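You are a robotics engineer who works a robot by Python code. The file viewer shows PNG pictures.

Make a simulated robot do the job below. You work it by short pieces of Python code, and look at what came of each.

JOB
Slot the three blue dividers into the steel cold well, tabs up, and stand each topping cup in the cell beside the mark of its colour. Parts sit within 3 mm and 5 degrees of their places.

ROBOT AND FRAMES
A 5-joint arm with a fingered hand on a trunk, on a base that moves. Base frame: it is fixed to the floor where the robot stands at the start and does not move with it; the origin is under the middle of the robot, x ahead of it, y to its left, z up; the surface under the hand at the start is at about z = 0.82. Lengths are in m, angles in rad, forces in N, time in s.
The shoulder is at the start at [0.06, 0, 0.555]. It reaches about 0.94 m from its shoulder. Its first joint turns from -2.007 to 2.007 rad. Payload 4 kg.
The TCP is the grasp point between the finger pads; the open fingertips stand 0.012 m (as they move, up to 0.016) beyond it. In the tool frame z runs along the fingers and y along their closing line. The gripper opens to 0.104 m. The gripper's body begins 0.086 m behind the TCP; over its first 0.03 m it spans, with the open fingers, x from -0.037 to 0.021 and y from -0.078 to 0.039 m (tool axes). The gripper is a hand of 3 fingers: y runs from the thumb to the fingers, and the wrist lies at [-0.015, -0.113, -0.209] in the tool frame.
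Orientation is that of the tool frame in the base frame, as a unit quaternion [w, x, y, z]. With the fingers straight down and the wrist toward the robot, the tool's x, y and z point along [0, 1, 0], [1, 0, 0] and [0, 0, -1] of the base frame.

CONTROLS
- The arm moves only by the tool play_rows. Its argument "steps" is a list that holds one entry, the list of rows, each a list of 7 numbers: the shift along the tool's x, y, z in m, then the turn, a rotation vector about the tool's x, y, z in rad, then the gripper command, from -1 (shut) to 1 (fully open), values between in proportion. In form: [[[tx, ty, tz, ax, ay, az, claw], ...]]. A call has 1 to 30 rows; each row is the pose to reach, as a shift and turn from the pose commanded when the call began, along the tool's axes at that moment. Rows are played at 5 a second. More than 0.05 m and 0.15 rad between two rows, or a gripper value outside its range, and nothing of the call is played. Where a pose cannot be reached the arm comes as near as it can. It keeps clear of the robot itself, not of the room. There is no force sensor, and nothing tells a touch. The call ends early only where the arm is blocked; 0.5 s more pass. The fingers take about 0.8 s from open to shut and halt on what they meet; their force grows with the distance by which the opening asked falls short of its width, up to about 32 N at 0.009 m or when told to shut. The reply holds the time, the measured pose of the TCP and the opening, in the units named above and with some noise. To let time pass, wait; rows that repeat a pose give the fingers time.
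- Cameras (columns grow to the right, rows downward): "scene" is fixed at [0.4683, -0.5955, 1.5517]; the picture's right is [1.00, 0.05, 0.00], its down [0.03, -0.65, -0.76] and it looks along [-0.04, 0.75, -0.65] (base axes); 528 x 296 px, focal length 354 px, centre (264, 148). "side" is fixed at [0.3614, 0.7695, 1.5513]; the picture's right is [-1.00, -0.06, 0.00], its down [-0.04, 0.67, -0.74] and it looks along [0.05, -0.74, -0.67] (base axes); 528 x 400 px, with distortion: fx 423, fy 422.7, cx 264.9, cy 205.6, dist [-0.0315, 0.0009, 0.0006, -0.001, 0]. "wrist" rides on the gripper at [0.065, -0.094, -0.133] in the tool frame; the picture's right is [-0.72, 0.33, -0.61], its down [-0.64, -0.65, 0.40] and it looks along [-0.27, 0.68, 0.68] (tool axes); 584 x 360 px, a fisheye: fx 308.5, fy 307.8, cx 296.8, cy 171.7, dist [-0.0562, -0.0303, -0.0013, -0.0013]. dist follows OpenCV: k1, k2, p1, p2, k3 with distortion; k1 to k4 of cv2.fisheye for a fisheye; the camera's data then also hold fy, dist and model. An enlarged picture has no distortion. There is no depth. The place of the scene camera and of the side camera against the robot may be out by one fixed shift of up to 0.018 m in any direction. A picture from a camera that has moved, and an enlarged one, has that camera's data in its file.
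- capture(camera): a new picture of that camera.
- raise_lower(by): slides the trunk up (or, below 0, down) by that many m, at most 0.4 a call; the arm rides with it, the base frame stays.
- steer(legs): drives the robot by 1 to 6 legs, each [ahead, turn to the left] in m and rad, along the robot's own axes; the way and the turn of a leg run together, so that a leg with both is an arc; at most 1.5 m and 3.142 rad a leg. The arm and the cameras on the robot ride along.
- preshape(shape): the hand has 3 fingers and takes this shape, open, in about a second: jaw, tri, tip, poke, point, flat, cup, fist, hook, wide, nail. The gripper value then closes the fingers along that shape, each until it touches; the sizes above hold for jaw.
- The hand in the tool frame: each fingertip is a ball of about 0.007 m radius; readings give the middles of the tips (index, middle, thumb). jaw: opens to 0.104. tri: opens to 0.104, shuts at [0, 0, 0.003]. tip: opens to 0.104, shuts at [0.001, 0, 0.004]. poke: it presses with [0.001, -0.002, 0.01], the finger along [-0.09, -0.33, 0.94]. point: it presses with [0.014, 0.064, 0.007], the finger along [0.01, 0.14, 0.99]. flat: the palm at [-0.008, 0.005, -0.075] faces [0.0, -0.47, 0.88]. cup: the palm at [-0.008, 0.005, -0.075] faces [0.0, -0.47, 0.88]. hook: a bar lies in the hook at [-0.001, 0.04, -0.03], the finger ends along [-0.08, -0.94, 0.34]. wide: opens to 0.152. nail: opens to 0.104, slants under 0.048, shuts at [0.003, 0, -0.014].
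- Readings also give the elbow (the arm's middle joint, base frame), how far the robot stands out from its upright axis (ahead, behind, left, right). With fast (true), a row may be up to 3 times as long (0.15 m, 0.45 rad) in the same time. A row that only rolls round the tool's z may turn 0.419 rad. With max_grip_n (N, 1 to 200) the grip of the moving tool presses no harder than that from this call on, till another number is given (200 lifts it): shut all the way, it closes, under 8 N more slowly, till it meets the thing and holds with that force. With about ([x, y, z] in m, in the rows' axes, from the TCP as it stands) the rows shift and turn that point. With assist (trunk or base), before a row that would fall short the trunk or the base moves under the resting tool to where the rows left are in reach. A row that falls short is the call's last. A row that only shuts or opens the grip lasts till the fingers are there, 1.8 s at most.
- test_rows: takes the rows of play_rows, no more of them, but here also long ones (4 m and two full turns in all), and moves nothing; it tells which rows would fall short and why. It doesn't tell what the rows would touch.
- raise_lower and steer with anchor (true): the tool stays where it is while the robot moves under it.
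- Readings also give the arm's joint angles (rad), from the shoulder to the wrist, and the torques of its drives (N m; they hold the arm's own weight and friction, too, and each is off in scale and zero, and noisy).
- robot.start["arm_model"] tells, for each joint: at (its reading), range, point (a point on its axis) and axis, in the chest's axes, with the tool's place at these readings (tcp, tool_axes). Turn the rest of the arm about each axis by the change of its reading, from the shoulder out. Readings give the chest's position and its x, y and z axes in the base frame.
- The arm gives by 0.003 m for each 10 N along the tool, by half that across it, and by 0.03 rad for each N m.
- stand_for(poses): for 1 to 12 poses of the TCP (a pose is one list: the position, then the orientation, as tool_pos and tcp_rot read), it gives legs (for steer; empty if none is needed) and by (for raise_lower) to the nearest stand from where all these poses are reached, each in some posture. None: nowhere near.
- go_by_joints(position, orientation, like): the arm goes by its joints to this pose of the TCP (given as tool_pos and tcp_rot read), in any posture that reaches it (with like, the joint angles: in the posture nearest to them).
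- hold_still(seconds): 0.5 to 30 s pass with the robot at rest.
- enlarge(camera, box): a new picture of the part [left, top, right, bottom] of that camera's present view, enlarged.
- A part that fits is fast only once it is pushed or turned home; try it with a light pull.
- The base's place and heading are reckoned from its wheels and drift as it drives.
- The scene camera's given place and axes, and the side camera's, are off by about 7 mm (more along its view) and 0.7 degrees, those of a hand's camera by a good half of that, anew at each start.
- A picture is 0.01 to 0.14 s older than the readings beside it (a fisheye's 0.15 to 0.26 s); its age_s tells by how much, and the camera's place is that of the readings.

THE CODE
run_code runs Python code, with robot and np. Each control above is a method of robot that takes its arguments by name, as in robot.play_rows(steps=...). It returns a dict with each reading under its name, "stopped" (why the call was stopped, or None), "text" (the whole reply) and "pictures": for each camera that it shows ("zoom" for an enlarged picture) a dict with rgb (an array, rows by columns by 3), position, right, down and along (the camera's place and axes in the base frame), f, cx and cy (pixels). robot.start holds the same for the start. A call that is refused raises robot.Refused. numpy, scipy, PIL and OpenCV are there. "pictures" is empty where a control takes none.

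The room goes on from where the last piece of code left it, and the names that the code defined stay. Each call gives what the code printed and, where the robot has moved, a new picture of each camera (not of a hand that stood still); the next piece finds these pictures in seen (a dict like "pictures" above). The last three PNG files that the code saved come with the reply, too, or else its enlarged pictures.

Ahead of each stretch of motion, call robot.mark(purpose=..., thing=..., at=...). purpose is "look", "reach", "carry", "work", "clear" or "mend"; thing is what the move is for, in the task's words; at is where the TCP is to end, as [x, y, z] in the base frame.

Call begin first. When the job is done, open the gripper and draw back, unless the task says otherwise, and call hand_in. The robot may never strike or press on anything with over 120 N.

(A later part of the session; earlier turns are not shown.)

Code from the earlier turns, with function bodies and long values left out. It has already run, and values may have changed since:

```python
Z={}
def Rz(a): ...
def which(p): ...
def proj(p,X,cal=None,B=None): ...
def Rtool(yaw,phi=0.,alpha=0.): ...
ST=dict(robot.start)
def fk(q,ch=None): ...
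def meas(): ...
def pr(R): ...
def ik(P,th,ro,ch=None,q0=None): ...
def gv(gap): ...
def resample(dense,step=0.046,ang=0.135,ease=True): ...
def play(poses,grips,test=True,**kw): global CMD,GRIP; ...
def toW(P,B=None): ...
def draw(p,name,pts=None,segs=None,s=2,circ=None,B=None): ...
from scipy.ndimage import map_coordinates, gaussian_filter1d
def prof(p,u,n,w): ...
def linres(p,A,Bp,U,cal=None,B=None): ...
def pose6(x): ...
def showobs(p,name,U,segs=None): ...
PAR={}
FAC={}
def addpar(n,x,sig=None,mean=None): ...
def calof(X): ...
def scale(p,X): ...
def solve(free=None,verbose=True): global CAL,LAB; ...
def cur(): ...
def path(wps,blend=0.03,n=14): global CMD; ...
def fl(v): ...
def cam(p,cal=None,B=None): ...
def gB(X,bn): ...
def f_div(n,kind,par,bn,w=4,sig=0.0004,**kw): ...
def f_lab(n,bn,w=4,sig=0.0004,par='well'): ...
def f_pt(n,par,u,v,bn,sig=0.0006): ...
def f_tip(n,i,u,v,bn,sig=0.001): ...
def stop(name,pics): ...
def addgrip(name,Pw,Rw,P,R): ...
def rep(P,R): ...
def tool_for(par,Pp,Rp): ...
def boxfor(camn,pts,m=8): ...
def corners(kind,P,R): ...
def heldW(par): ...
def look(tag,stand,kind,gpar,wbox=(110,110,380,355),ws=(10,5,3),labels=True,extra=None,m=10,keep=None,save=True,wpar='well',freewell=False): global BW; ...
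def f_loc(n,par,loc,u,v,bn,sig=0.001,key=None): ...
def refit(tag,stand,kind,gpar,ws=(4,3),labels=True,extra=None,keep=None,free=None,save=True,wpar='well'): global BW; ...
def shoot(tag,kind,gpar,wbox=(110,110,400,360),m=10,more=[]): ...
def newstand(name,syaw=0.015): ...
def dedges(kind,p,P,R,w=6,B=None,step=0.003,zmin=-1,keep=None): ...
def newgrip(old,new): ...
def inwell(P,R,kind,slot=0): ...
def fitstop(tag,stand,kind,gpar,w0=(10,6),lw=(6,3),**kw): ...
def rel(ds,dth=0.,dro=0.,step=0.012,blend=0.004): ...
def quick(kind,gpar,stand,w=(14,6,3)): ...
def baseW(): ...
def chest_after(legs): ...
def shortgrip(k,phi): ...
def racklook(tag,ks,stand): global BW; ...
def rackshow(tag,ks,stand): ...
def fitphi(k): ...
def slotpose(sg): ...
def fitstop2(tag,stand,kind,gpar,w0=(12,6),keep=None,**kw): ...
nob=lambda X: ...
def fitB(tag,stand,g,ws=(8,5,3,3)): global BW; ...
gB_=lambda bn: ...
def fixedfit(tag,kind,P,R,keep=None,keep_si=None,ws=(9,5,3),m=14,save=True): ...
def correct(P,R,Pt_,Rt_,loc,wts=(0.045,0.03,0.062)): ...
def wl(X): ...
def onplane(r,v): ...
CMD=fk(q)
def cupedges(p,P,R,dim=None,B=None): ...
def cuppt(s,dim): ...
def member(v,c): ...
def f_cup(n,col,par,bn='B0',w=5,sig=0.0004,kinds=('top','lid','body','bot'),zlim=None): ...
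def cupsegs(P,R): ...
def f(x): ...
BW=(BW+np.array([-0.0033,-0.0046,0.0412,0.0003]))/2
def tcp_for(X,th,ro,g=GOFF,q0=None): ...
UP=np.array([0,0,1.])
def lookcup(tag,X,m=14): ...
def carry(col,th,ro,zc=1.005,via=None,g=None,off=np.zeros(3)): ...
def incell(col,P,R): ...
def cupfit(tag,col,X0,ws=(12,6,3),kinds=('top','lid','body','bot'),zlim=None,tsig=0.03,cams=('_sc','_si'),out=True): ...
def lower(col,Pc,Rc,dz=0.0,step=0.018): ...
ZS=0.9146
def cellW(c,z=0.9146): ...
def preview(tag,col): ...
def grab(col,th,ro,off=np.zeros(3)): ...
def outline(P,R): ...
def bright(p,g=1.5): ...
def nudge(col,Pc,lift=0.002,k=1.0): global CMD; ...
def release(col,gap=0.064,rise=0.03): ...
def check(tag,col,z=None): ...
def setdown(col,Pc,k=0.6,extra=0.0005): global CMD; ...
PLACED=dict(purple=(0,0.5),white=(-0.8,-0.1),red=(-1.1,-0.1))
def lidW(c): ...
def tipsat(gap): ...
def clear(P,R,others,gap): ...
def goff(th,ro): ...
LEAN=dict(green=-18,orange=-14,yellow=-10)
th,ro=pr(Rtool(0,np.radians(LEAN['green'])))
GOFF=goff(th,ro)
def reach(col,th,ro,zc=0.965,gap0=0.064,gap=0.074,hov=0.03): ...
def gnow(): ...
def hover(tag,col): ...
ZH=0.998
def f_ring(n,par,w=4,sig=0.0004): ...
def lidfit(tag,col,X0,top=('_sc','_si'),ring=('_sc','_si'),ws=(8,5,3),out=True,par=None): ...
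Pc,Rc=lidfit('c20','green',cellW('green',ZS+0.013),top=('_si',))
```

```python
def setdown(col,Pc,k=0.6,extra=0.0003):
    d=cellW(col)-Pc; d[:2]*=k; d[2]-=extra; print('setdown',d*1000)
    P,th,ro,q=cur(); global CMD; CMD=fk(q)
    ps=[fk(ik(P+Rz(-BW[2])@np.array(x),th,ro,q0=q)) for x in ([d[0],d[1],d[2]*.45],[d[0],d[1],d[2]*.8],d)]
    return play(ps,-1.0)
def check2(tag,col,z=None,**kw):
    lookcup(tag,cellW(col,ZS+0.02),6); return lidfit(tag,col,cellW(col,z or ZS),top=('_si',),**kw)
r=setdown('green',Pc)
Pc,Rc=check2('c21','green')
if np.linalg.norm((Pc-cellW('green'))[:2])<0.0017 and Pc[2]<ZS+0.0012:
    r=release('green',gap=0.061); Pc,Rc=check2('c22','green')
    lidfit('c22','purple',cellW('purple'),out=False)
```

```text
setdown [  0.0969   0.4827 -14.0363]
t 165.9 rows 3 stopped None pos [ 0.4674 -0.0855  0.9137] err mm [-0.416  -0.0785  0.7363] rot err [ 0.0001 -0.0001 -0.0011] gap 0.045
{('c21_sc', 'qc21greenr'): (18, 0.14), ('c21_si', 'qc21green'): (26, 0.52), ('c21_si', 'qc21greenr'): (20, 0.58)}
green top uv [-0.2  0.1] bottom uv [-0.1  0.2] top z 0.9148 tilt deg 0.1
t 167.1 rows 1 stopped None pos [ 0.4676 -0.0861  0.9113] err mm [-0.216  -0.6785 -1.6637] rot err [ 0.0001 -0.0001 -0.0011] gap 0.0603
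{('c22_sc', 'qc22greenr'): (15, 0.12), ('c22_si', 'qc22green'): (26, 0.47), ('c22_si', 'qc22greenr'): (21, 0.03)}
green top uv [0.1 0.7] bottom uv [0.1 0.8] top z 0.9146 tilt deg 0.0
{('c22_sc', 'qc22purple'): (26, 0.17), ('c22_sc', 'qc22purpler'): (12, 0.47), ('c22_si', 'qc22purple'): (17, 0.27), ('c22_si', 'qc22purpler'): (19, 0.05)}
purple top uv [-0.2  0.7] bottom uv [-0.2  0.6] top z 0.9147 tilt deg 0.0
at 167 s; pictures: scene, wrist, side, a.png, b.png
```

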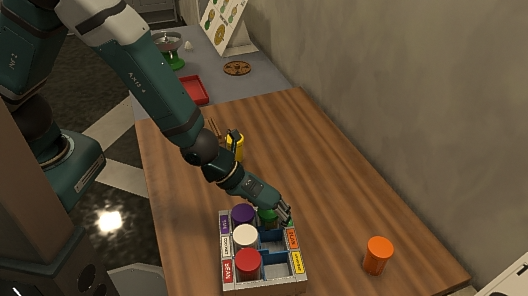

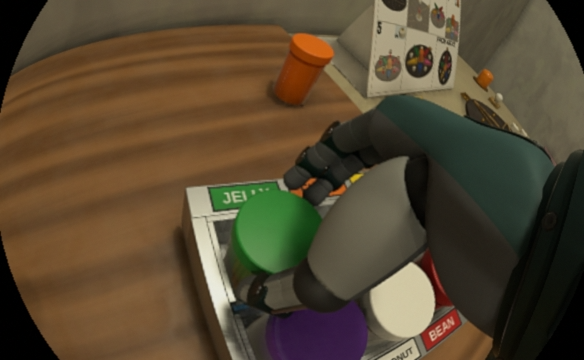

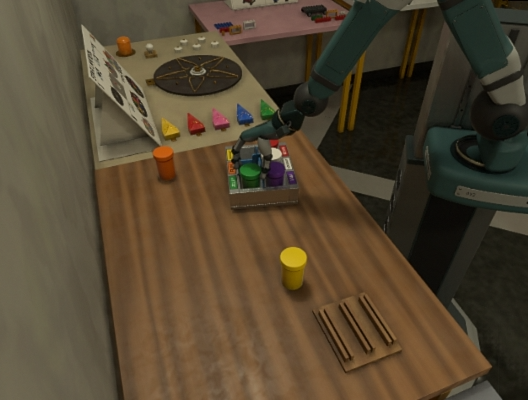

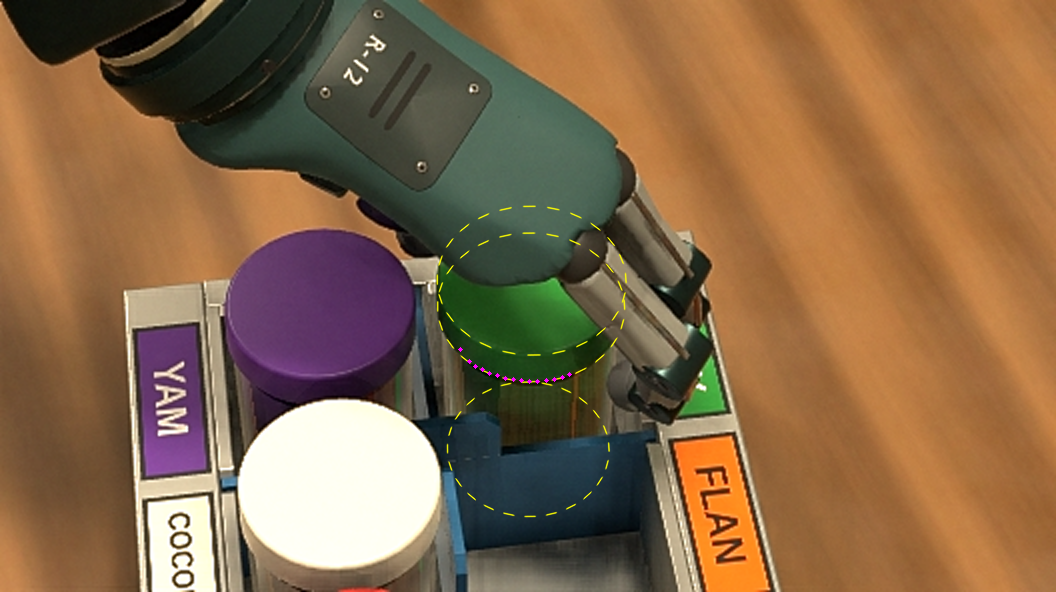

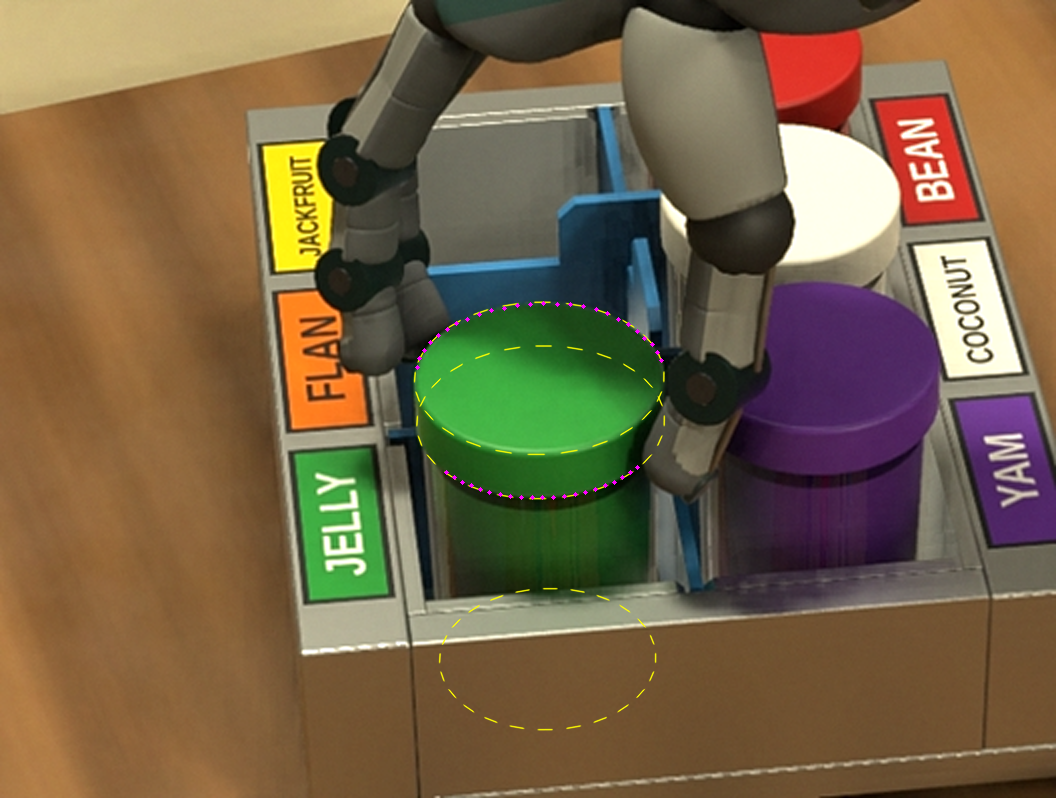

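```python
PLACED['green']=(0.1,0.7)
th,ro=pr(Rtool(0,np.radians(LEAN['orange']))); GOFF=goff(th,ro)
def reach(col,th,ro,zc=0.968,gap0=0.061,gap=0.074,hov=0.03):
    global CMD
    P,th1,ro1,q=cur(); Pg=tcp_for(PAR['c'+col][:3],th,ro,g=GOFF)
    robot.mark(purpose='reach',thing=col+' topping cup',at=fl(Pg))
    w=[(np.r_[P[:2],zc],th1,ro1),(np.r_[Pg[:2],zc],th,ro),(Pg+UP*hov,th,ro)]
    ps=resample(path(w,blend=[0.026,0.03]),step=0.046)
    ps=[fk(ik(P+UP*0.010,th1,ro1,q0=q))]+ps
    gs=[gv(gap0) if i<3 else gv(gap) for i,p in enumerate(ps)]
    print([np.round((p[0]-P)*1000) for p in ps[:3]])
    return play(ps,gs)
r=reach('orange',th,ro)
lookcup('c23w',cellW('green'),6); lidfit('c23w','green',cellW('green'),out=False); lidfit('c23w','purple',cellW('purple'),out=False)
preview('c23','orange')
```

```text
[array([-0.,  0., 10.]), array([-0.,  0., 24.]), array([17., -6., 56.])]
t 169.6 rows 10 stopped None pos [ 0.705  -0.1707  0.9323] err mm [0.2187 3.7743 1.5338] rot err [-0.0003 -0.0021  0.0049] gap 0.0729
{('c23w_sc', 'qc23wgreen'): (26, 0.26), ('c23w_sc', 'qc23wgreenr'): (18, 0.16), ('c23w_si', 'qc23wgreen'): (26, 0.16), ('c23w_si', 'qc23wgreenr'): (22, 0.08)}
green top uv [0.1 0.7] bottom uv [0.1 0.7] top z 0.9147 tilt deg 0.0
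{('c23w_sc', 'qc23wpurple'): (26, 0.22), ('c23w_sc', 'qc23wpurpler'): (10, 0.29), ('c23w_si', 'qc23wpurple'): (26, 0.31), ('c23w_si', 'qc23wpurpler'): (23, 0.04)}
purple top uv [-0.   0.6] bottom uv [-0.   0.6] top z 0.9147 tilt deg 0.0
cup in tool [-0.0108  0.0004  0.028 ]
at 170 s; pictures: scene, wrist, side, a.png, b.png
```

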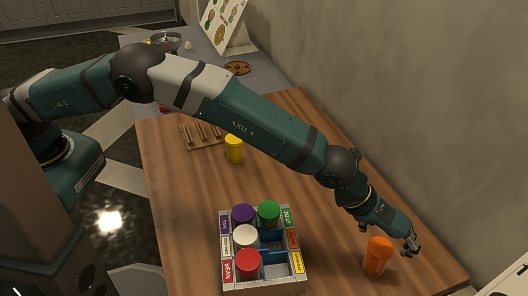

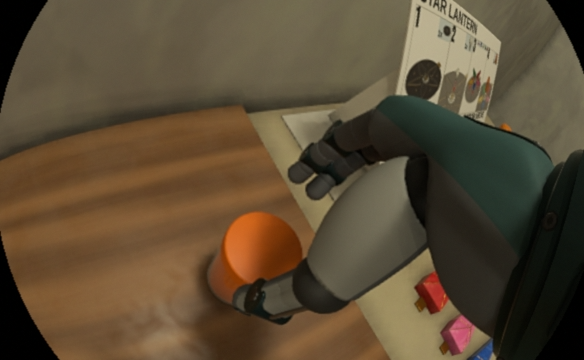

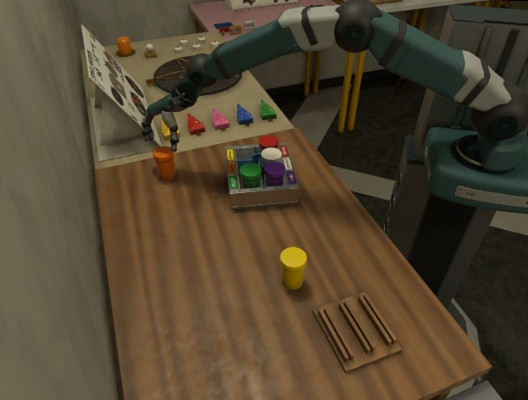

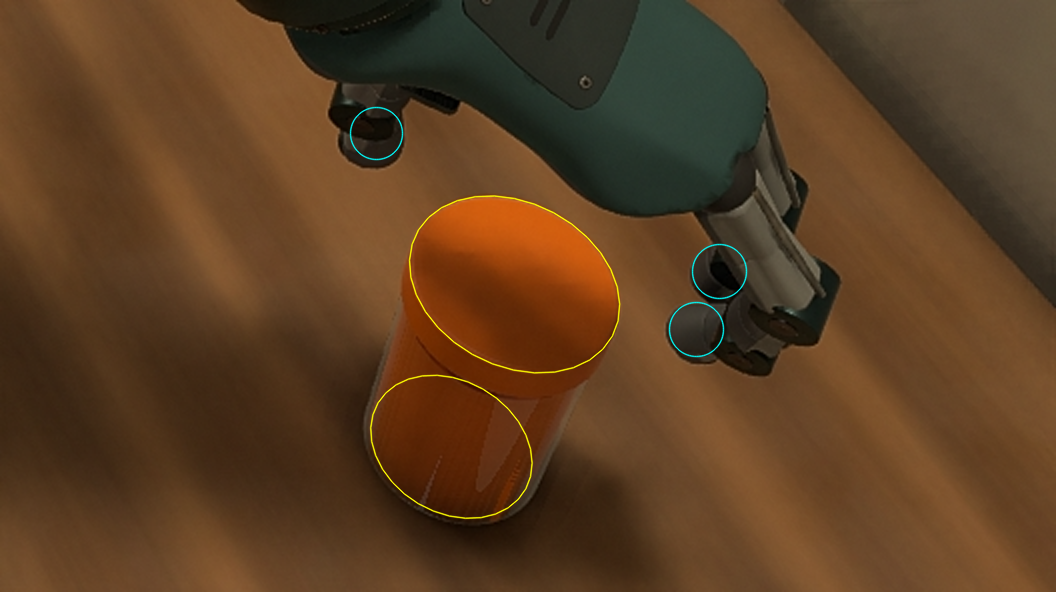

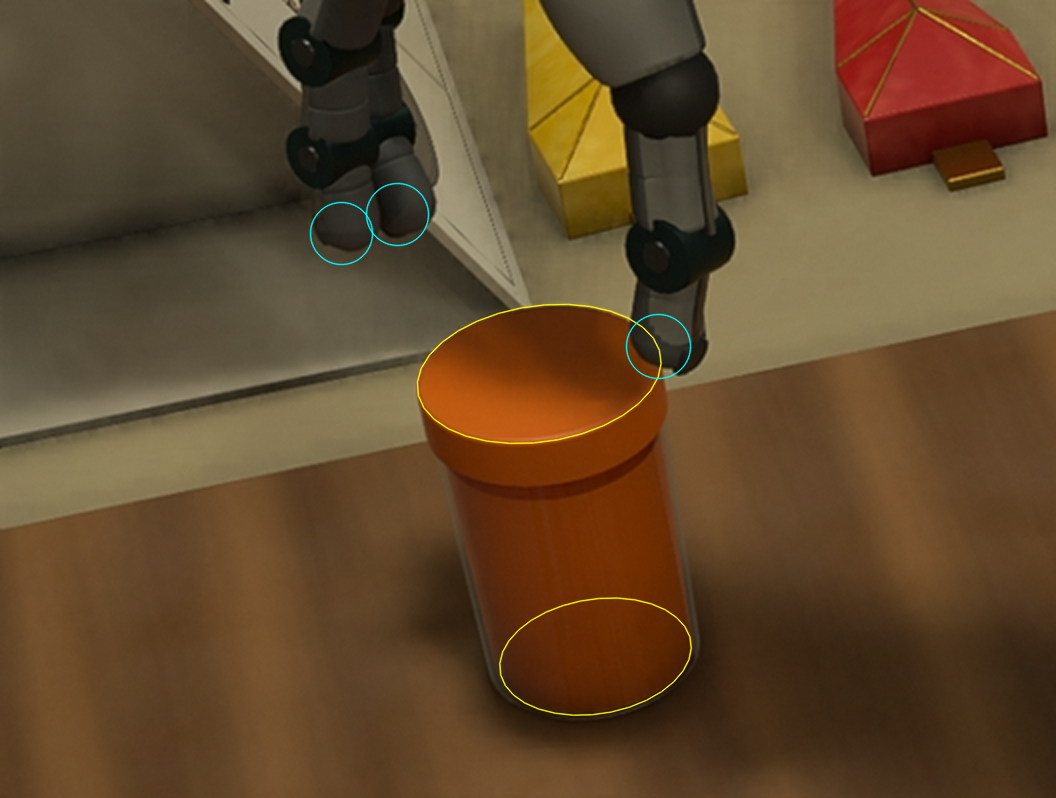

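```python
r=grab('orange',th,ro,off=np.array([0.0005,0.002,-0.0005]))
preview('c24','orange')
```

```text
t 170.6 rows 3 stopped None pos [ 0.7063 -0.1735  0.9011] err mm [ 0.9389 -1.0077  0.8338] rot err [-0.0029 -0.0011 -0.0005] gap 0.0729
cup in tool [-0.0016 -0.0021 -0.0019]
t 172.1 rows 1 stopped None pos [ 0.7066 -0.1736  0.9007] err mm [ 1.2389 -1.1077  0.4338] rot err [-0.0002 -0.0018 -0.0004] gap 0.0471
[[ 0.0055  0.0274  0.0038]
 [-0.0102  0.0272  0.0042]
 [-0.0002 -0.036   0.0031]]
cup in tool [-0.0015 -0.0024 -0.0023]
at 172 s; pictures: scene, wrist, side, a.png, b.png
```

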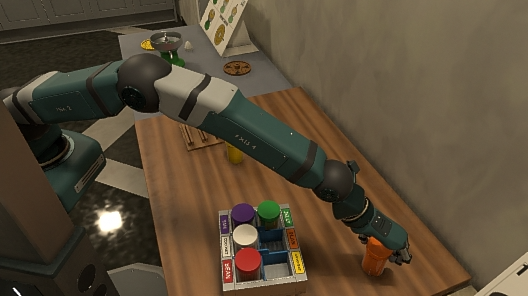

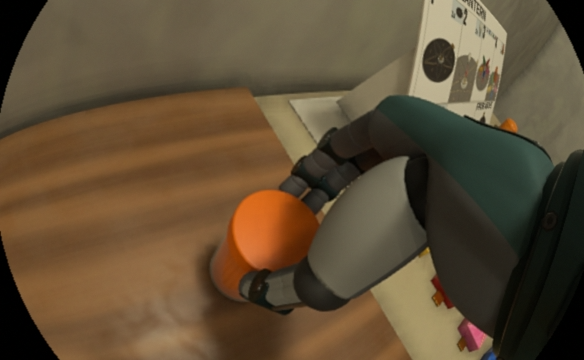

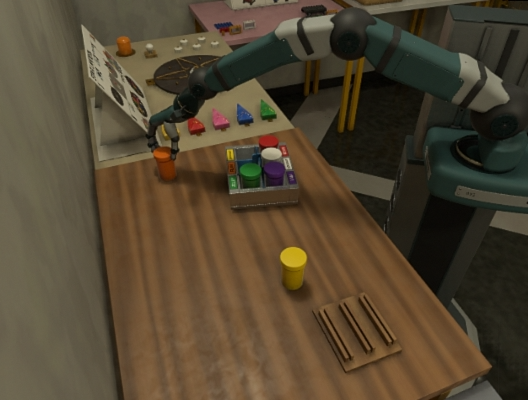

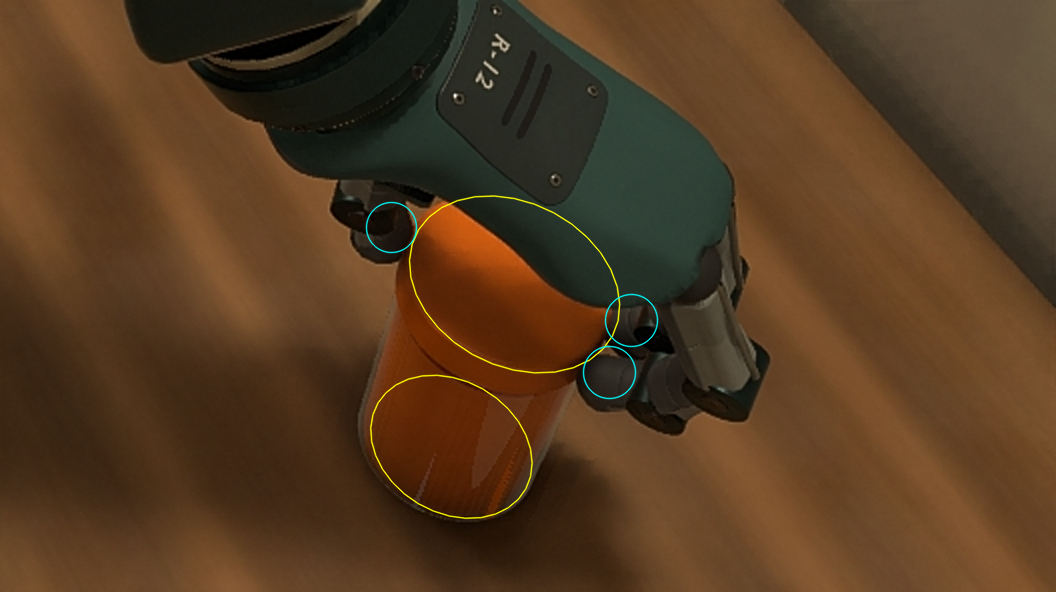

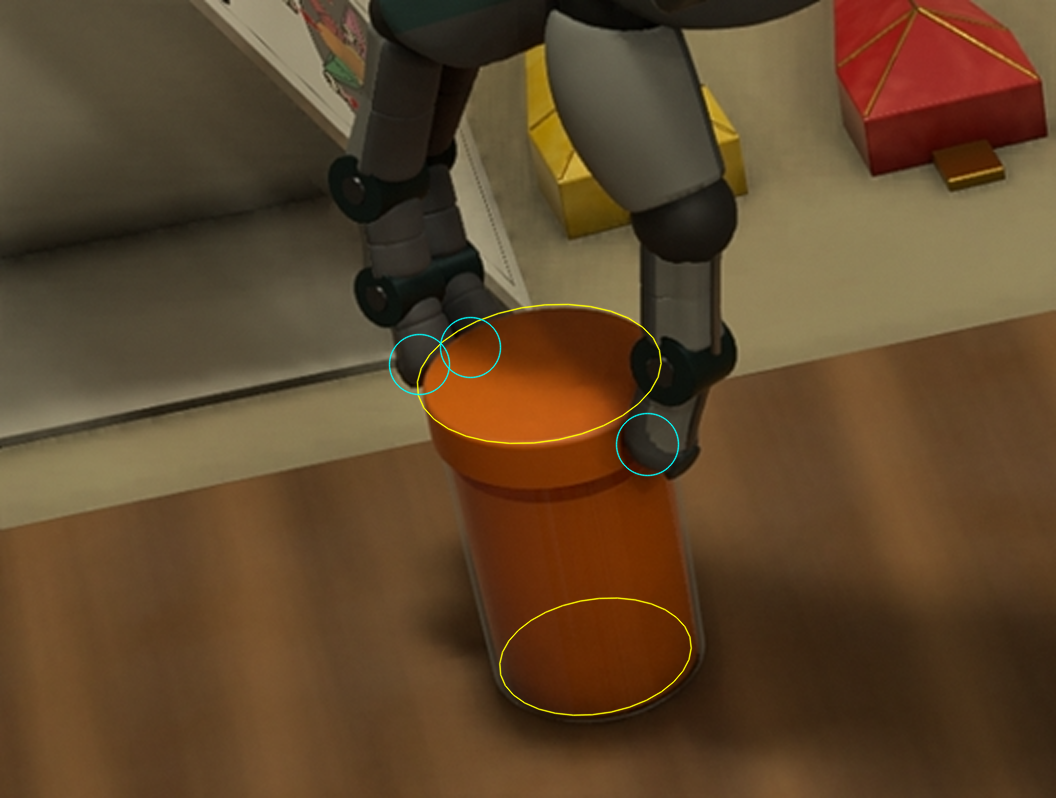

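```python
def hover(tag,col):
    print(np.array(ST['fingertips']))
    lookcup(tag,cellW(col,ZH),6)
    Pm,Rm=meas(); X0=toW(Pm+Rm@gnow())
    Pa,Ra=cupfit(tag,col,X0,out=False); print('vs model',(Pa-X0)*1000)
    Pc,Rc=lidfit(tag,col,Pa,top=('_si',)); print('vs model',(Pc-X0)*1000)
    return Pc,Rc
r=carry('orange',th,ro,zc=1.012,off=np.array([0.0015,0.0015,0]))
Pc,Rc=hover('c25','orange')
```

```text
t 174.4 rows 9 stopped None pos [ 0.4764 -0.1464  0.9955] err mm [-1.6429 -0.0576 -0.6303] rot err [-0.0042 -0.0009  0.0055] gap 0.0436
[[ 0.0061  0.0275  0.0039]
 [-0.0109  0.0261  0.0036]
 [-0.0003 -0.035   0.0032]]
{'c25_sc': (31, 0.51), 'c25_si': (56, 0.58)}
orange top uv [0.2 3.3] bottom uv [0.7 1. ] top z 0.9986 tilt deg 1.7
vs model [-0.649   2.1053  1.2556]
{('c25_sc', 'qc25oranger'): (16, 0.25), ('c25_si', 'qc25orange'): (22, 0.89), ('c25_si', 'qc25oranger'): (22, 0.64)}
orange top uv [-0.1  1.2] bottom uv [-0.   1.4] top z 0.9982 tilt deg 0.2
vs model [-0.5418 -0.0319  0.8114]
at 174 s; pictures: scene, wrist, side, a.png, b.png
```

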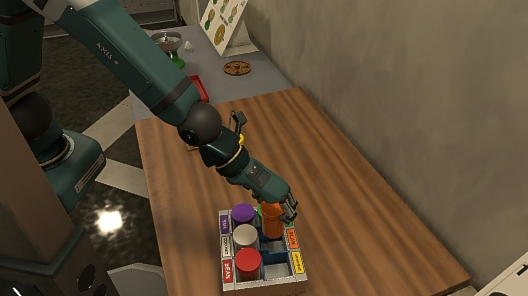

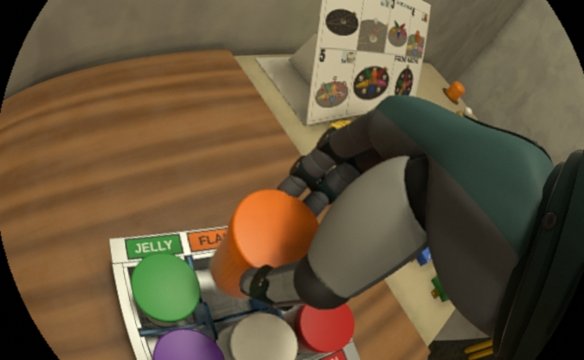

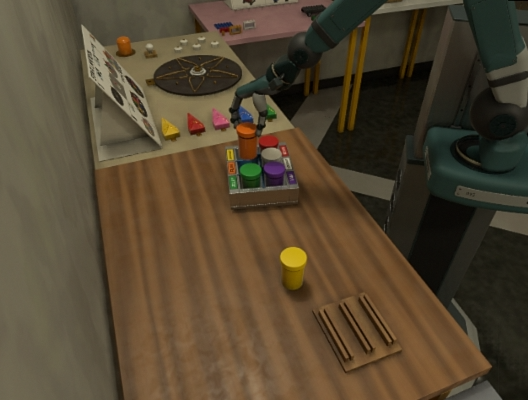

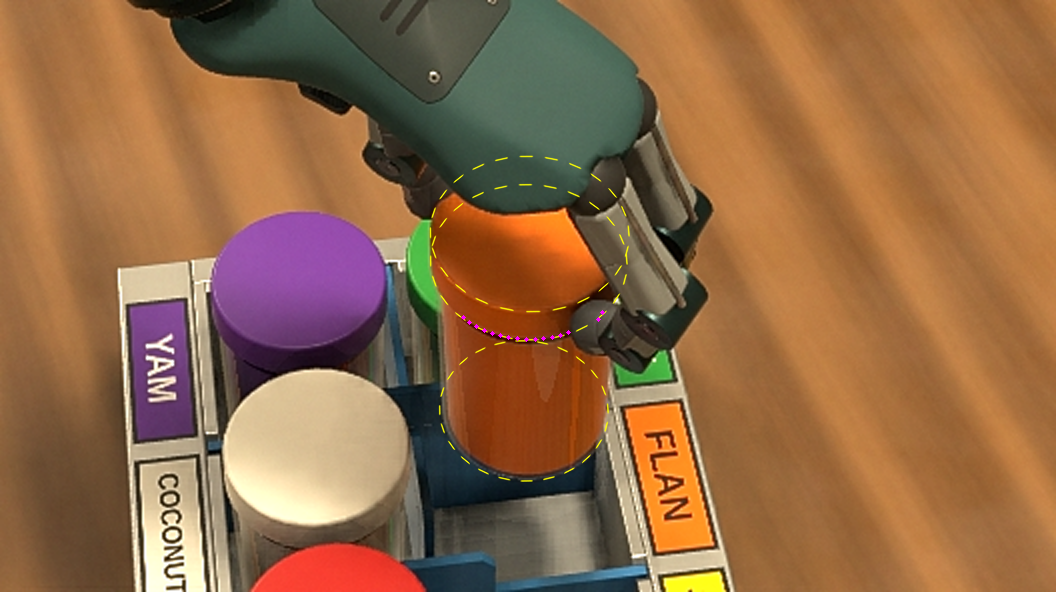

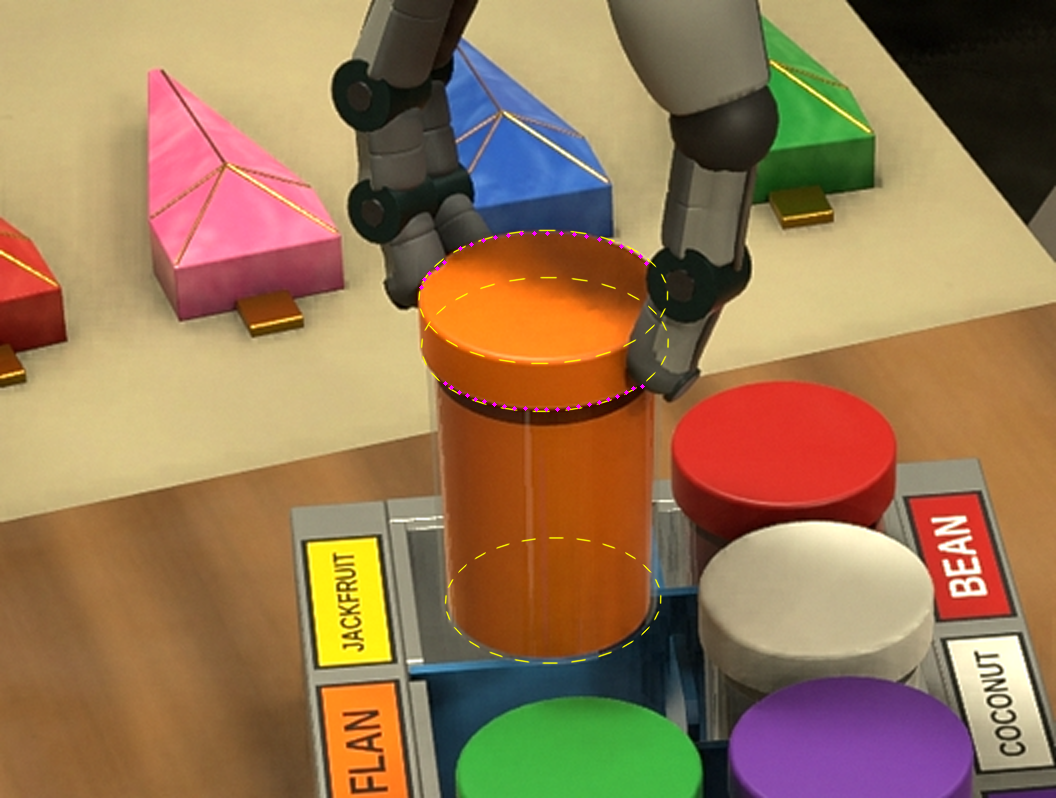

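```python
r=lower('orange',Pc,Rc,dz=0.012,step=0.022)
Pc,Rc=check2('c26','orange',ZS+0.012)
```

```text
move [  0.3059  -1.2613 -71.5714]
t 175.8 rows 5 stopped None pos [ 0.4774 -0.148   0.9242] err mm [ 0.7443 -0.3276  0.2714] rot err [0.0011 0.0027 0.0021] gap 0.0435
{('c26_sc', 'qc26oranger'): (17, 0.2), ('c26_si', 'qc26orange'): (23, 0.67), ('c26_si', 'qc26oranger'): (21, 0.76)}
orange top uv [-0.3 -1.1] bottom uv [-0.2 -0.9] top z 0.9268 tilt deg 0.2
at 176 s; pictures: scene, wrist, side, a.png, b.png
```

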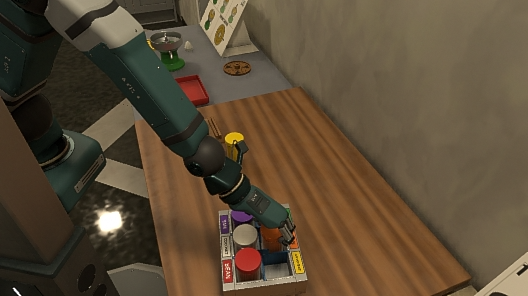

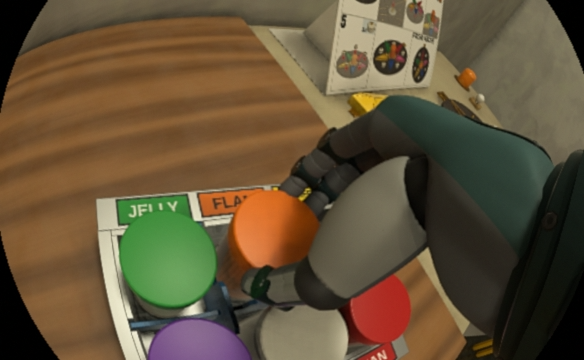

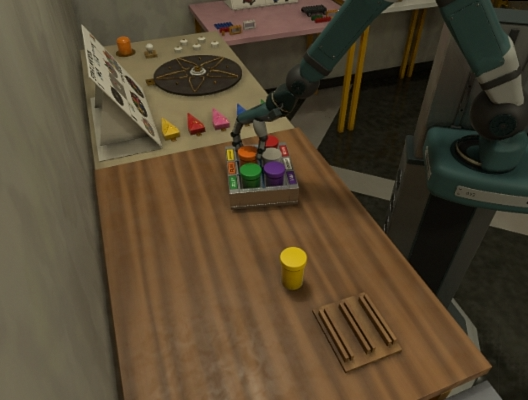

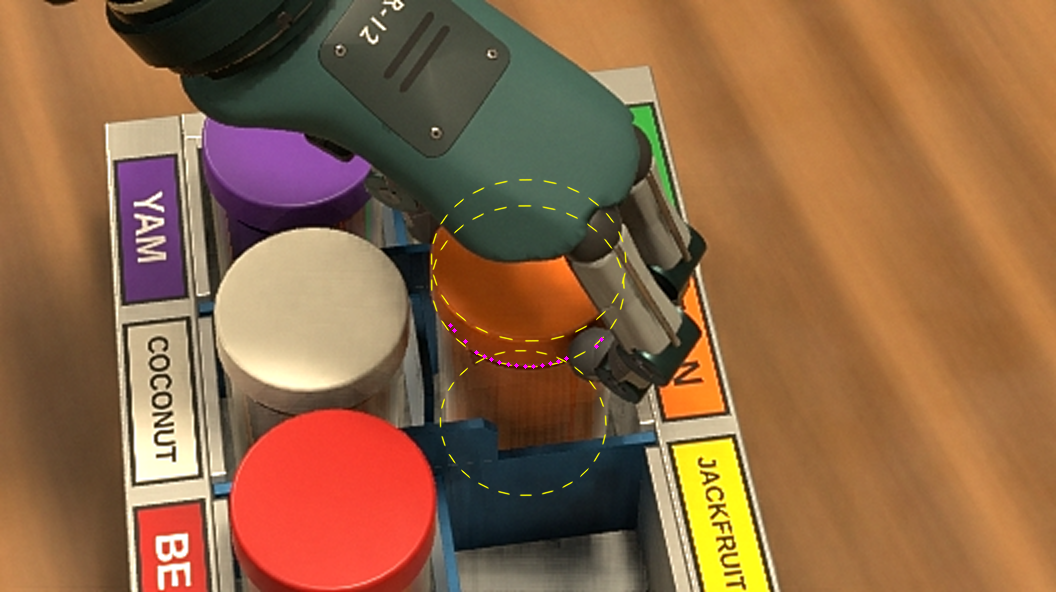

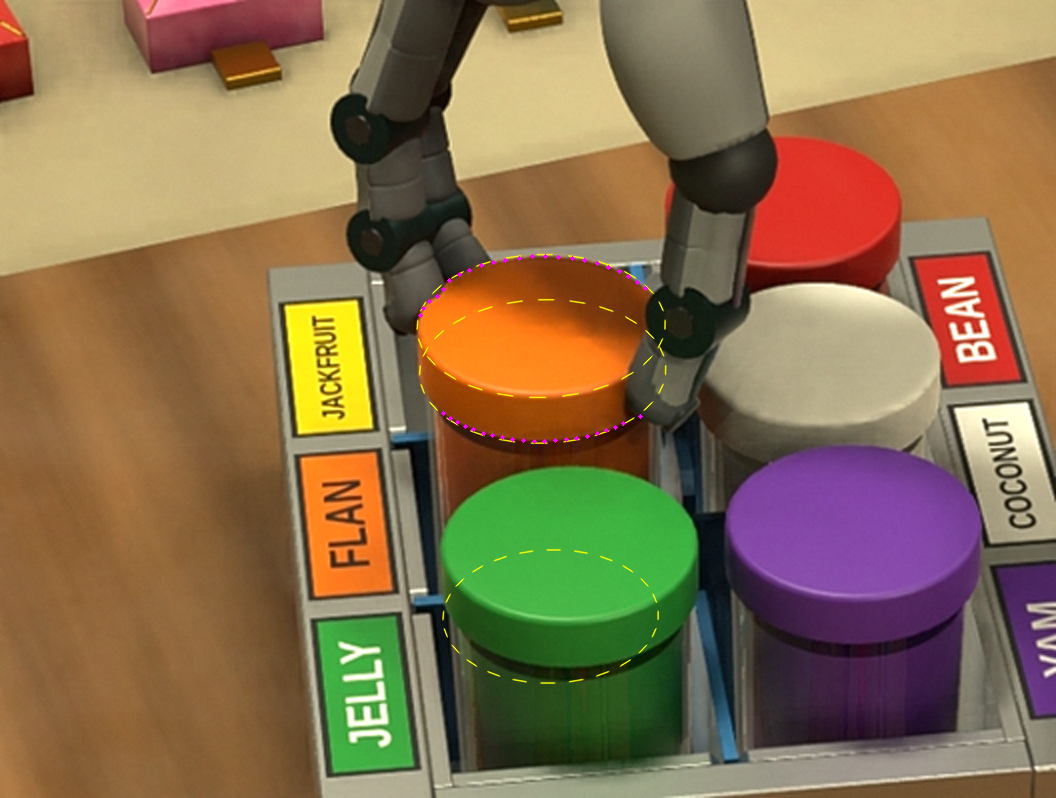

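```python
r=setdown('orange',Pc,k=0.5,extra=0.0)
Pc,Rc=check2('c27','orange')
if np.linalg.norm((Pc-cellW('orange'))[:2])<0.0017 and Pc[2]<ZS+0.0012:
    r=release('orange',gap=0.066); Pc,Rc=check2('c28','orange'); print(np.array(ST['fingertips']))
```

```text
setdown [  0.041    0.586  -12.2462]
t 176.6 rows 3 stopped None pos [ 0.4779 -0.147   0.913 ] err mm [0.4358 0.4161 1.0462] rot err [ 0.0001 -0.0001  0.0015] gap 0.0435
{('c27_sc', 'qc27oranger'): (16, 0.15), ('c27_si', 'qc27orange'): (23, 0.3), ('c27_si', 'qc27oranger'): (6, 1.06)}
orange top uv [ 0.8 -0. ] bottom uv [0.9 0. ] top z 0.9146 tilt deg 0.1
t 177.5 rows 1 stopped None pos [ 0.4777 -0.147   0.9128] err mm [0.2358 0.4161 0.8462] rot err [ 0.0001 -0.0001  0.0015] gap 0.0675
{('c28_sc', 'qc28oranger'): (15, 0.21), ('c28_si', 'qc28orange'): (26, 0.18), ('c28_si', 'qc28oranger'): (8, 0.45)}
orange top uv [1.2 0.7] bottom uv [1.2 0.8] top z 0.9145 tilt deg 0.0
[[ 0.0063  0.0402  0.0032]
 [-0.0111  0.0402  0.0032]
 [ 0.0005 -0.0427  0.0026]]
at 178 s; pictures: scene, wrist, side, a.png, b.png
```

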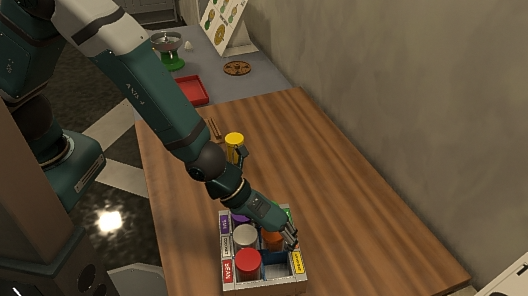

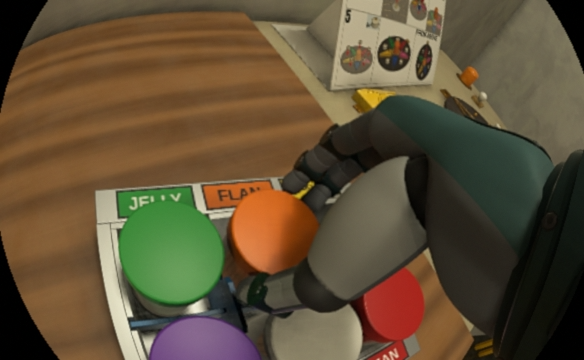

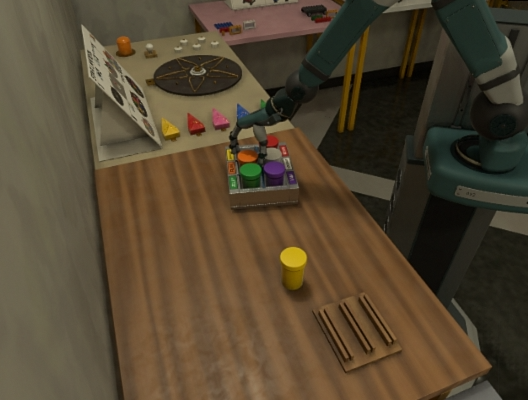

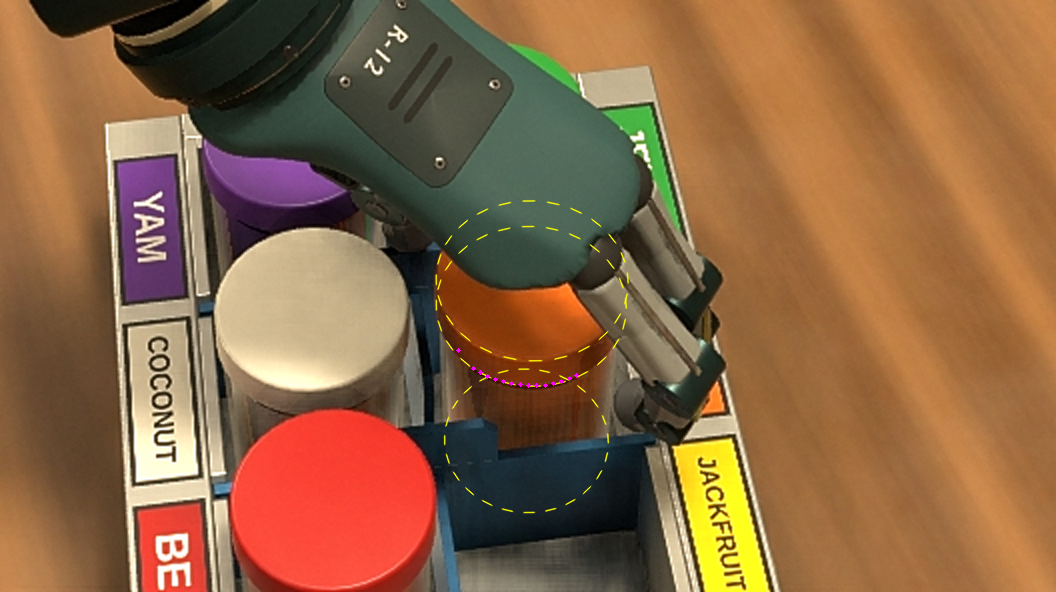

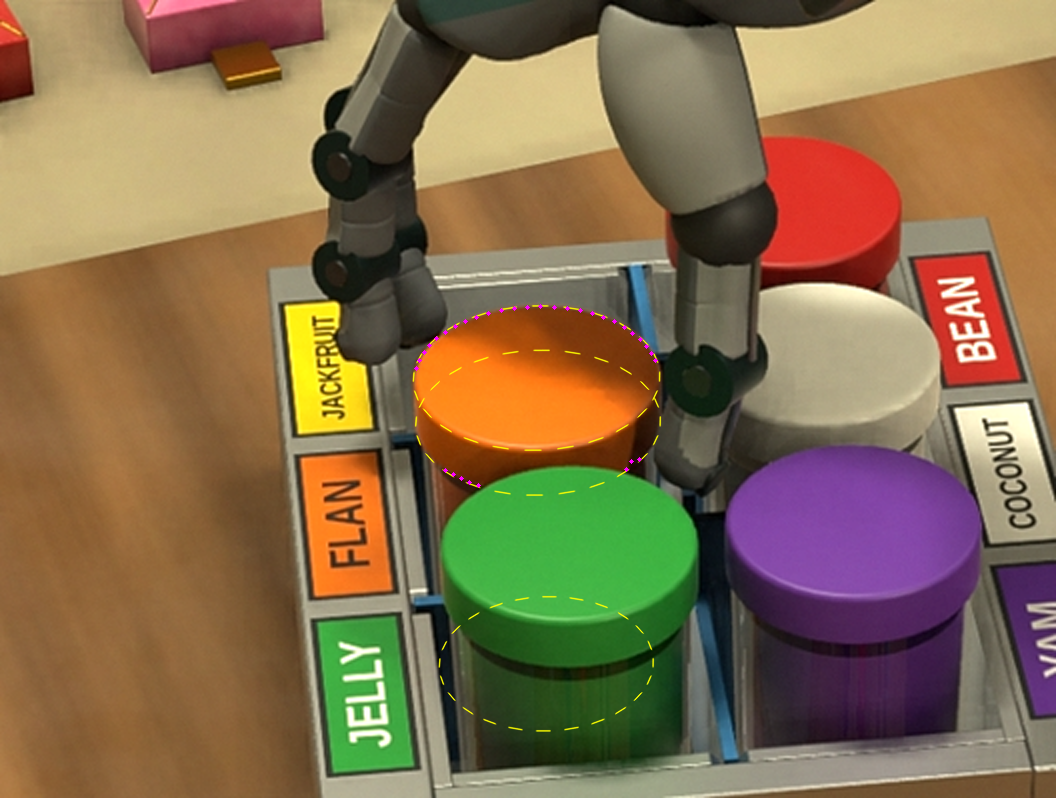

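```python
PLACED['orange']=(1.2,0.7)
th,ro=pr(Rtool(0,np.radians(LEAN['yellow']))); GOFF=goff(th,ro)
r=reach('yellow',th,ro,gap0=0.066)
lookcup('c29w',cellW('orange'),20)
for c in ['orange','green','purple','white','red']: lidfit('c29w',c,cellW(c),out=False,ring=())
preview('c29','yellow')
```

```text
[array([-0.,  0., 10.]), array([-0.,  0., 25.]), array([-7., 21., 55.])]
t 180.4 rows 12 stopped None pos [0.3653 0.1849 0.9311] err mm [ 1.1271 -2.0628  0.4383] rot err [-0.0023 -0.0029 -0.0015] gap 0.0744
{('c29w_sc', 'qc29worange'): (20, 0.23), ('c29w_si', 'qc29worange'): (26, 0.11)}
orange top uv [1.  0.8] bottom uv [1.  0.8] top z 0.9147 tilt deg 0.0
{('c29w_sc', 'qc29wgreen'): (26, 0.39), ('c29w_si', 'qc29wgreen'): (26, 0.09)}
green top uv [0.  0.6] bottom uv [0.  0.6] top z 0.9147 tilt deg 0.0
{('c29w_sc', 'qc29wpurple'): (26, 0.19), ('c29w_si', 'qc29wpurple'): (26, 0.38)}
purple top uv [-0.2  0.7] bottom uv [-0.2  0.7] top z 0.9147 tilt deg 0.0
{('c29w_sc', 'qc29wwhite'): (26, 0.24), ('c29w_si', 'qc29wwhite'): (26, 0.12)}
white top uv [-0.8 -0.1] bottom uv [-0.8 -0.1] top z 0.9149 tilt deg 0.0
{('c29w_sc', 'qc29wred'): (26, 0.2), ('c29w_si', 'qc29wred'): (26, 0.04)}
red top uv [-1.2 -0. ] bottom uv [-1.2 -0.1] top z 0.9147 tilt deg 0.0
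cup in tool [-0.0033 -0.0021  0.0285]
at 180 s; pictures: scene, wrist, side, a.png, b.png
```

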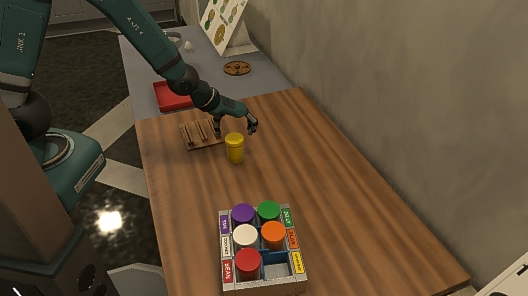

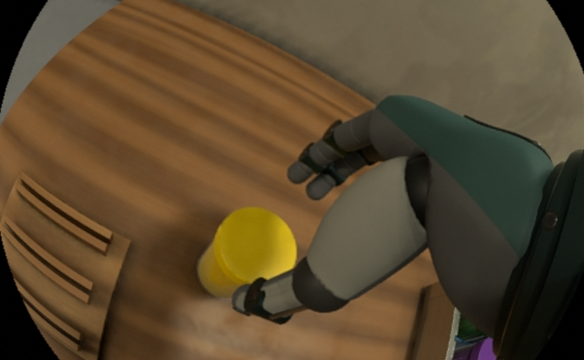

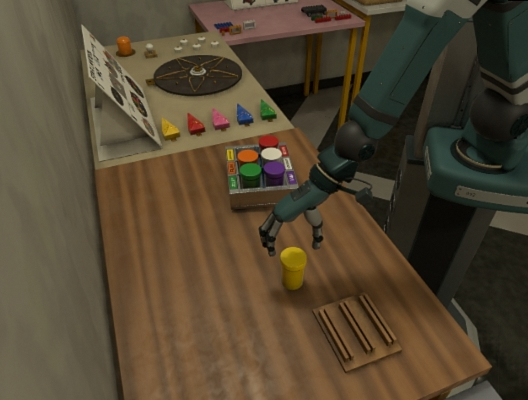

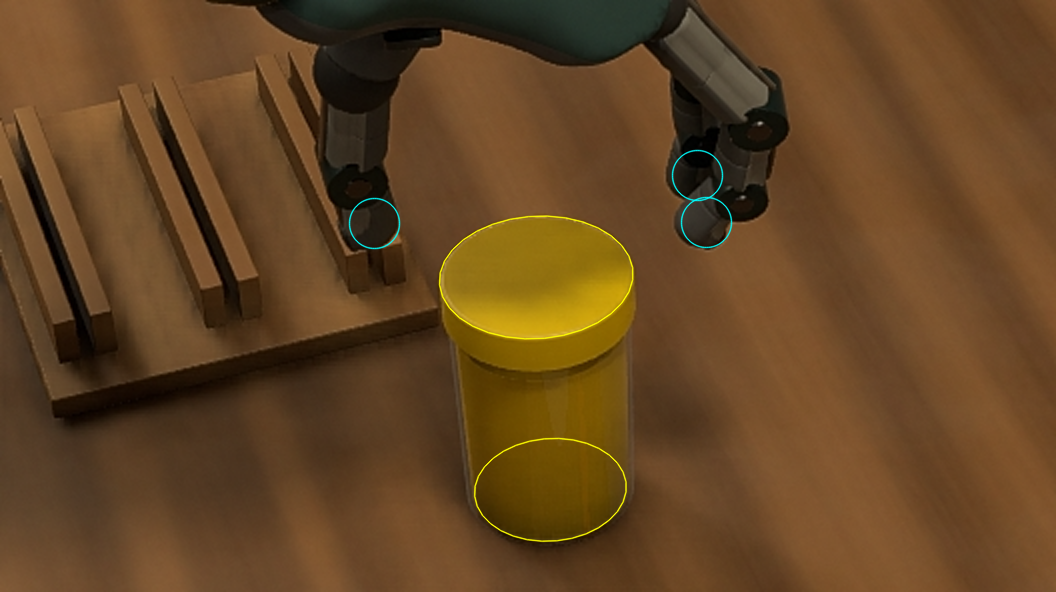

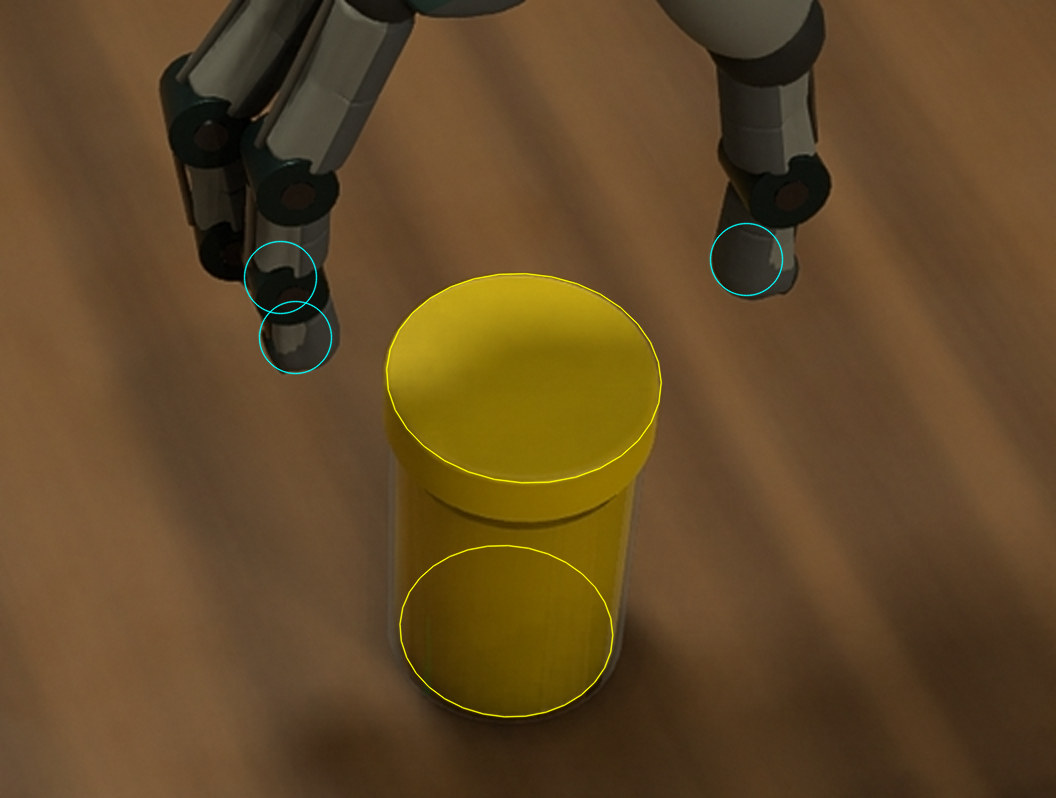

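```python
r=grab('yellow',th,ro,off=np.array([0.001,0,0]))
if r is not None and 0.042<ST['finger_gap']<0.05:
    ZH=1.004
    r=carry('yellow',th,ro,zc=1.022,off=np.array([0.0015,0.0005,0]))
    Pc,Rc=hover('c30','yellow')
```

```text
t 181.2 rows 3 stopped None pos [0.365  0.1878 0.8993] err mm [-0.1732  0.8783 -1.3617] rot err [ 0.0019 -0.001  -0.0015] gap 0.0744
cup in tool [-0.0007 -0.0023 -0.0034]
t 183.1 rows 1 stopped None pos [0.3647 0.1877 0.8991] err mm [-0.4732  0.7783 -1.5617] rot err [0.0032 0.0003 0.0014] gap 0.0455
[[ 0.0063  0.029   0.0046]
 [-0.0125  0.0281  0.0042]
 [-0.0011 -0.0335  0.0034]]
t 186.4 rows 14 stopped None pos [ 0.4867 -0.2016  1.0016] err mm [ 1.2904  3.6367 -0.4953] rot err [0.0054 0.0055 0.0002] gap 0.045
[[ 0.0063  0.029   0.0046]
 [-0.0109  0.0281  0.0037]
 [-0.0011 -0.0335  0.0034]]
{'c30_sc': (32, 1.36), 'c30_si': (69, 0.7)}
yellow top uv [1.4 0.6] bottom uv [1.5 3.7] top z 1.0047 tilt deg 2.2
vs model [-1.3269 -3.4351  1.1978]
{('c30_sc', 'qc30yellowr'): (15, 0.25), ('c30_si', 'qc30yellow'): (23, 2.41), ('c30_si', 'qc30yellowr'): (21, 1.27)}
yellow top uv [1.3 0.9] bottom uv [1.4 1.2] top z 1.0048 tilt deg 0.2
vs model [-1.4159 -3.1342  1.2803]
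at 186 s; pictures: scene, wrist, side, a.png, b.png
```

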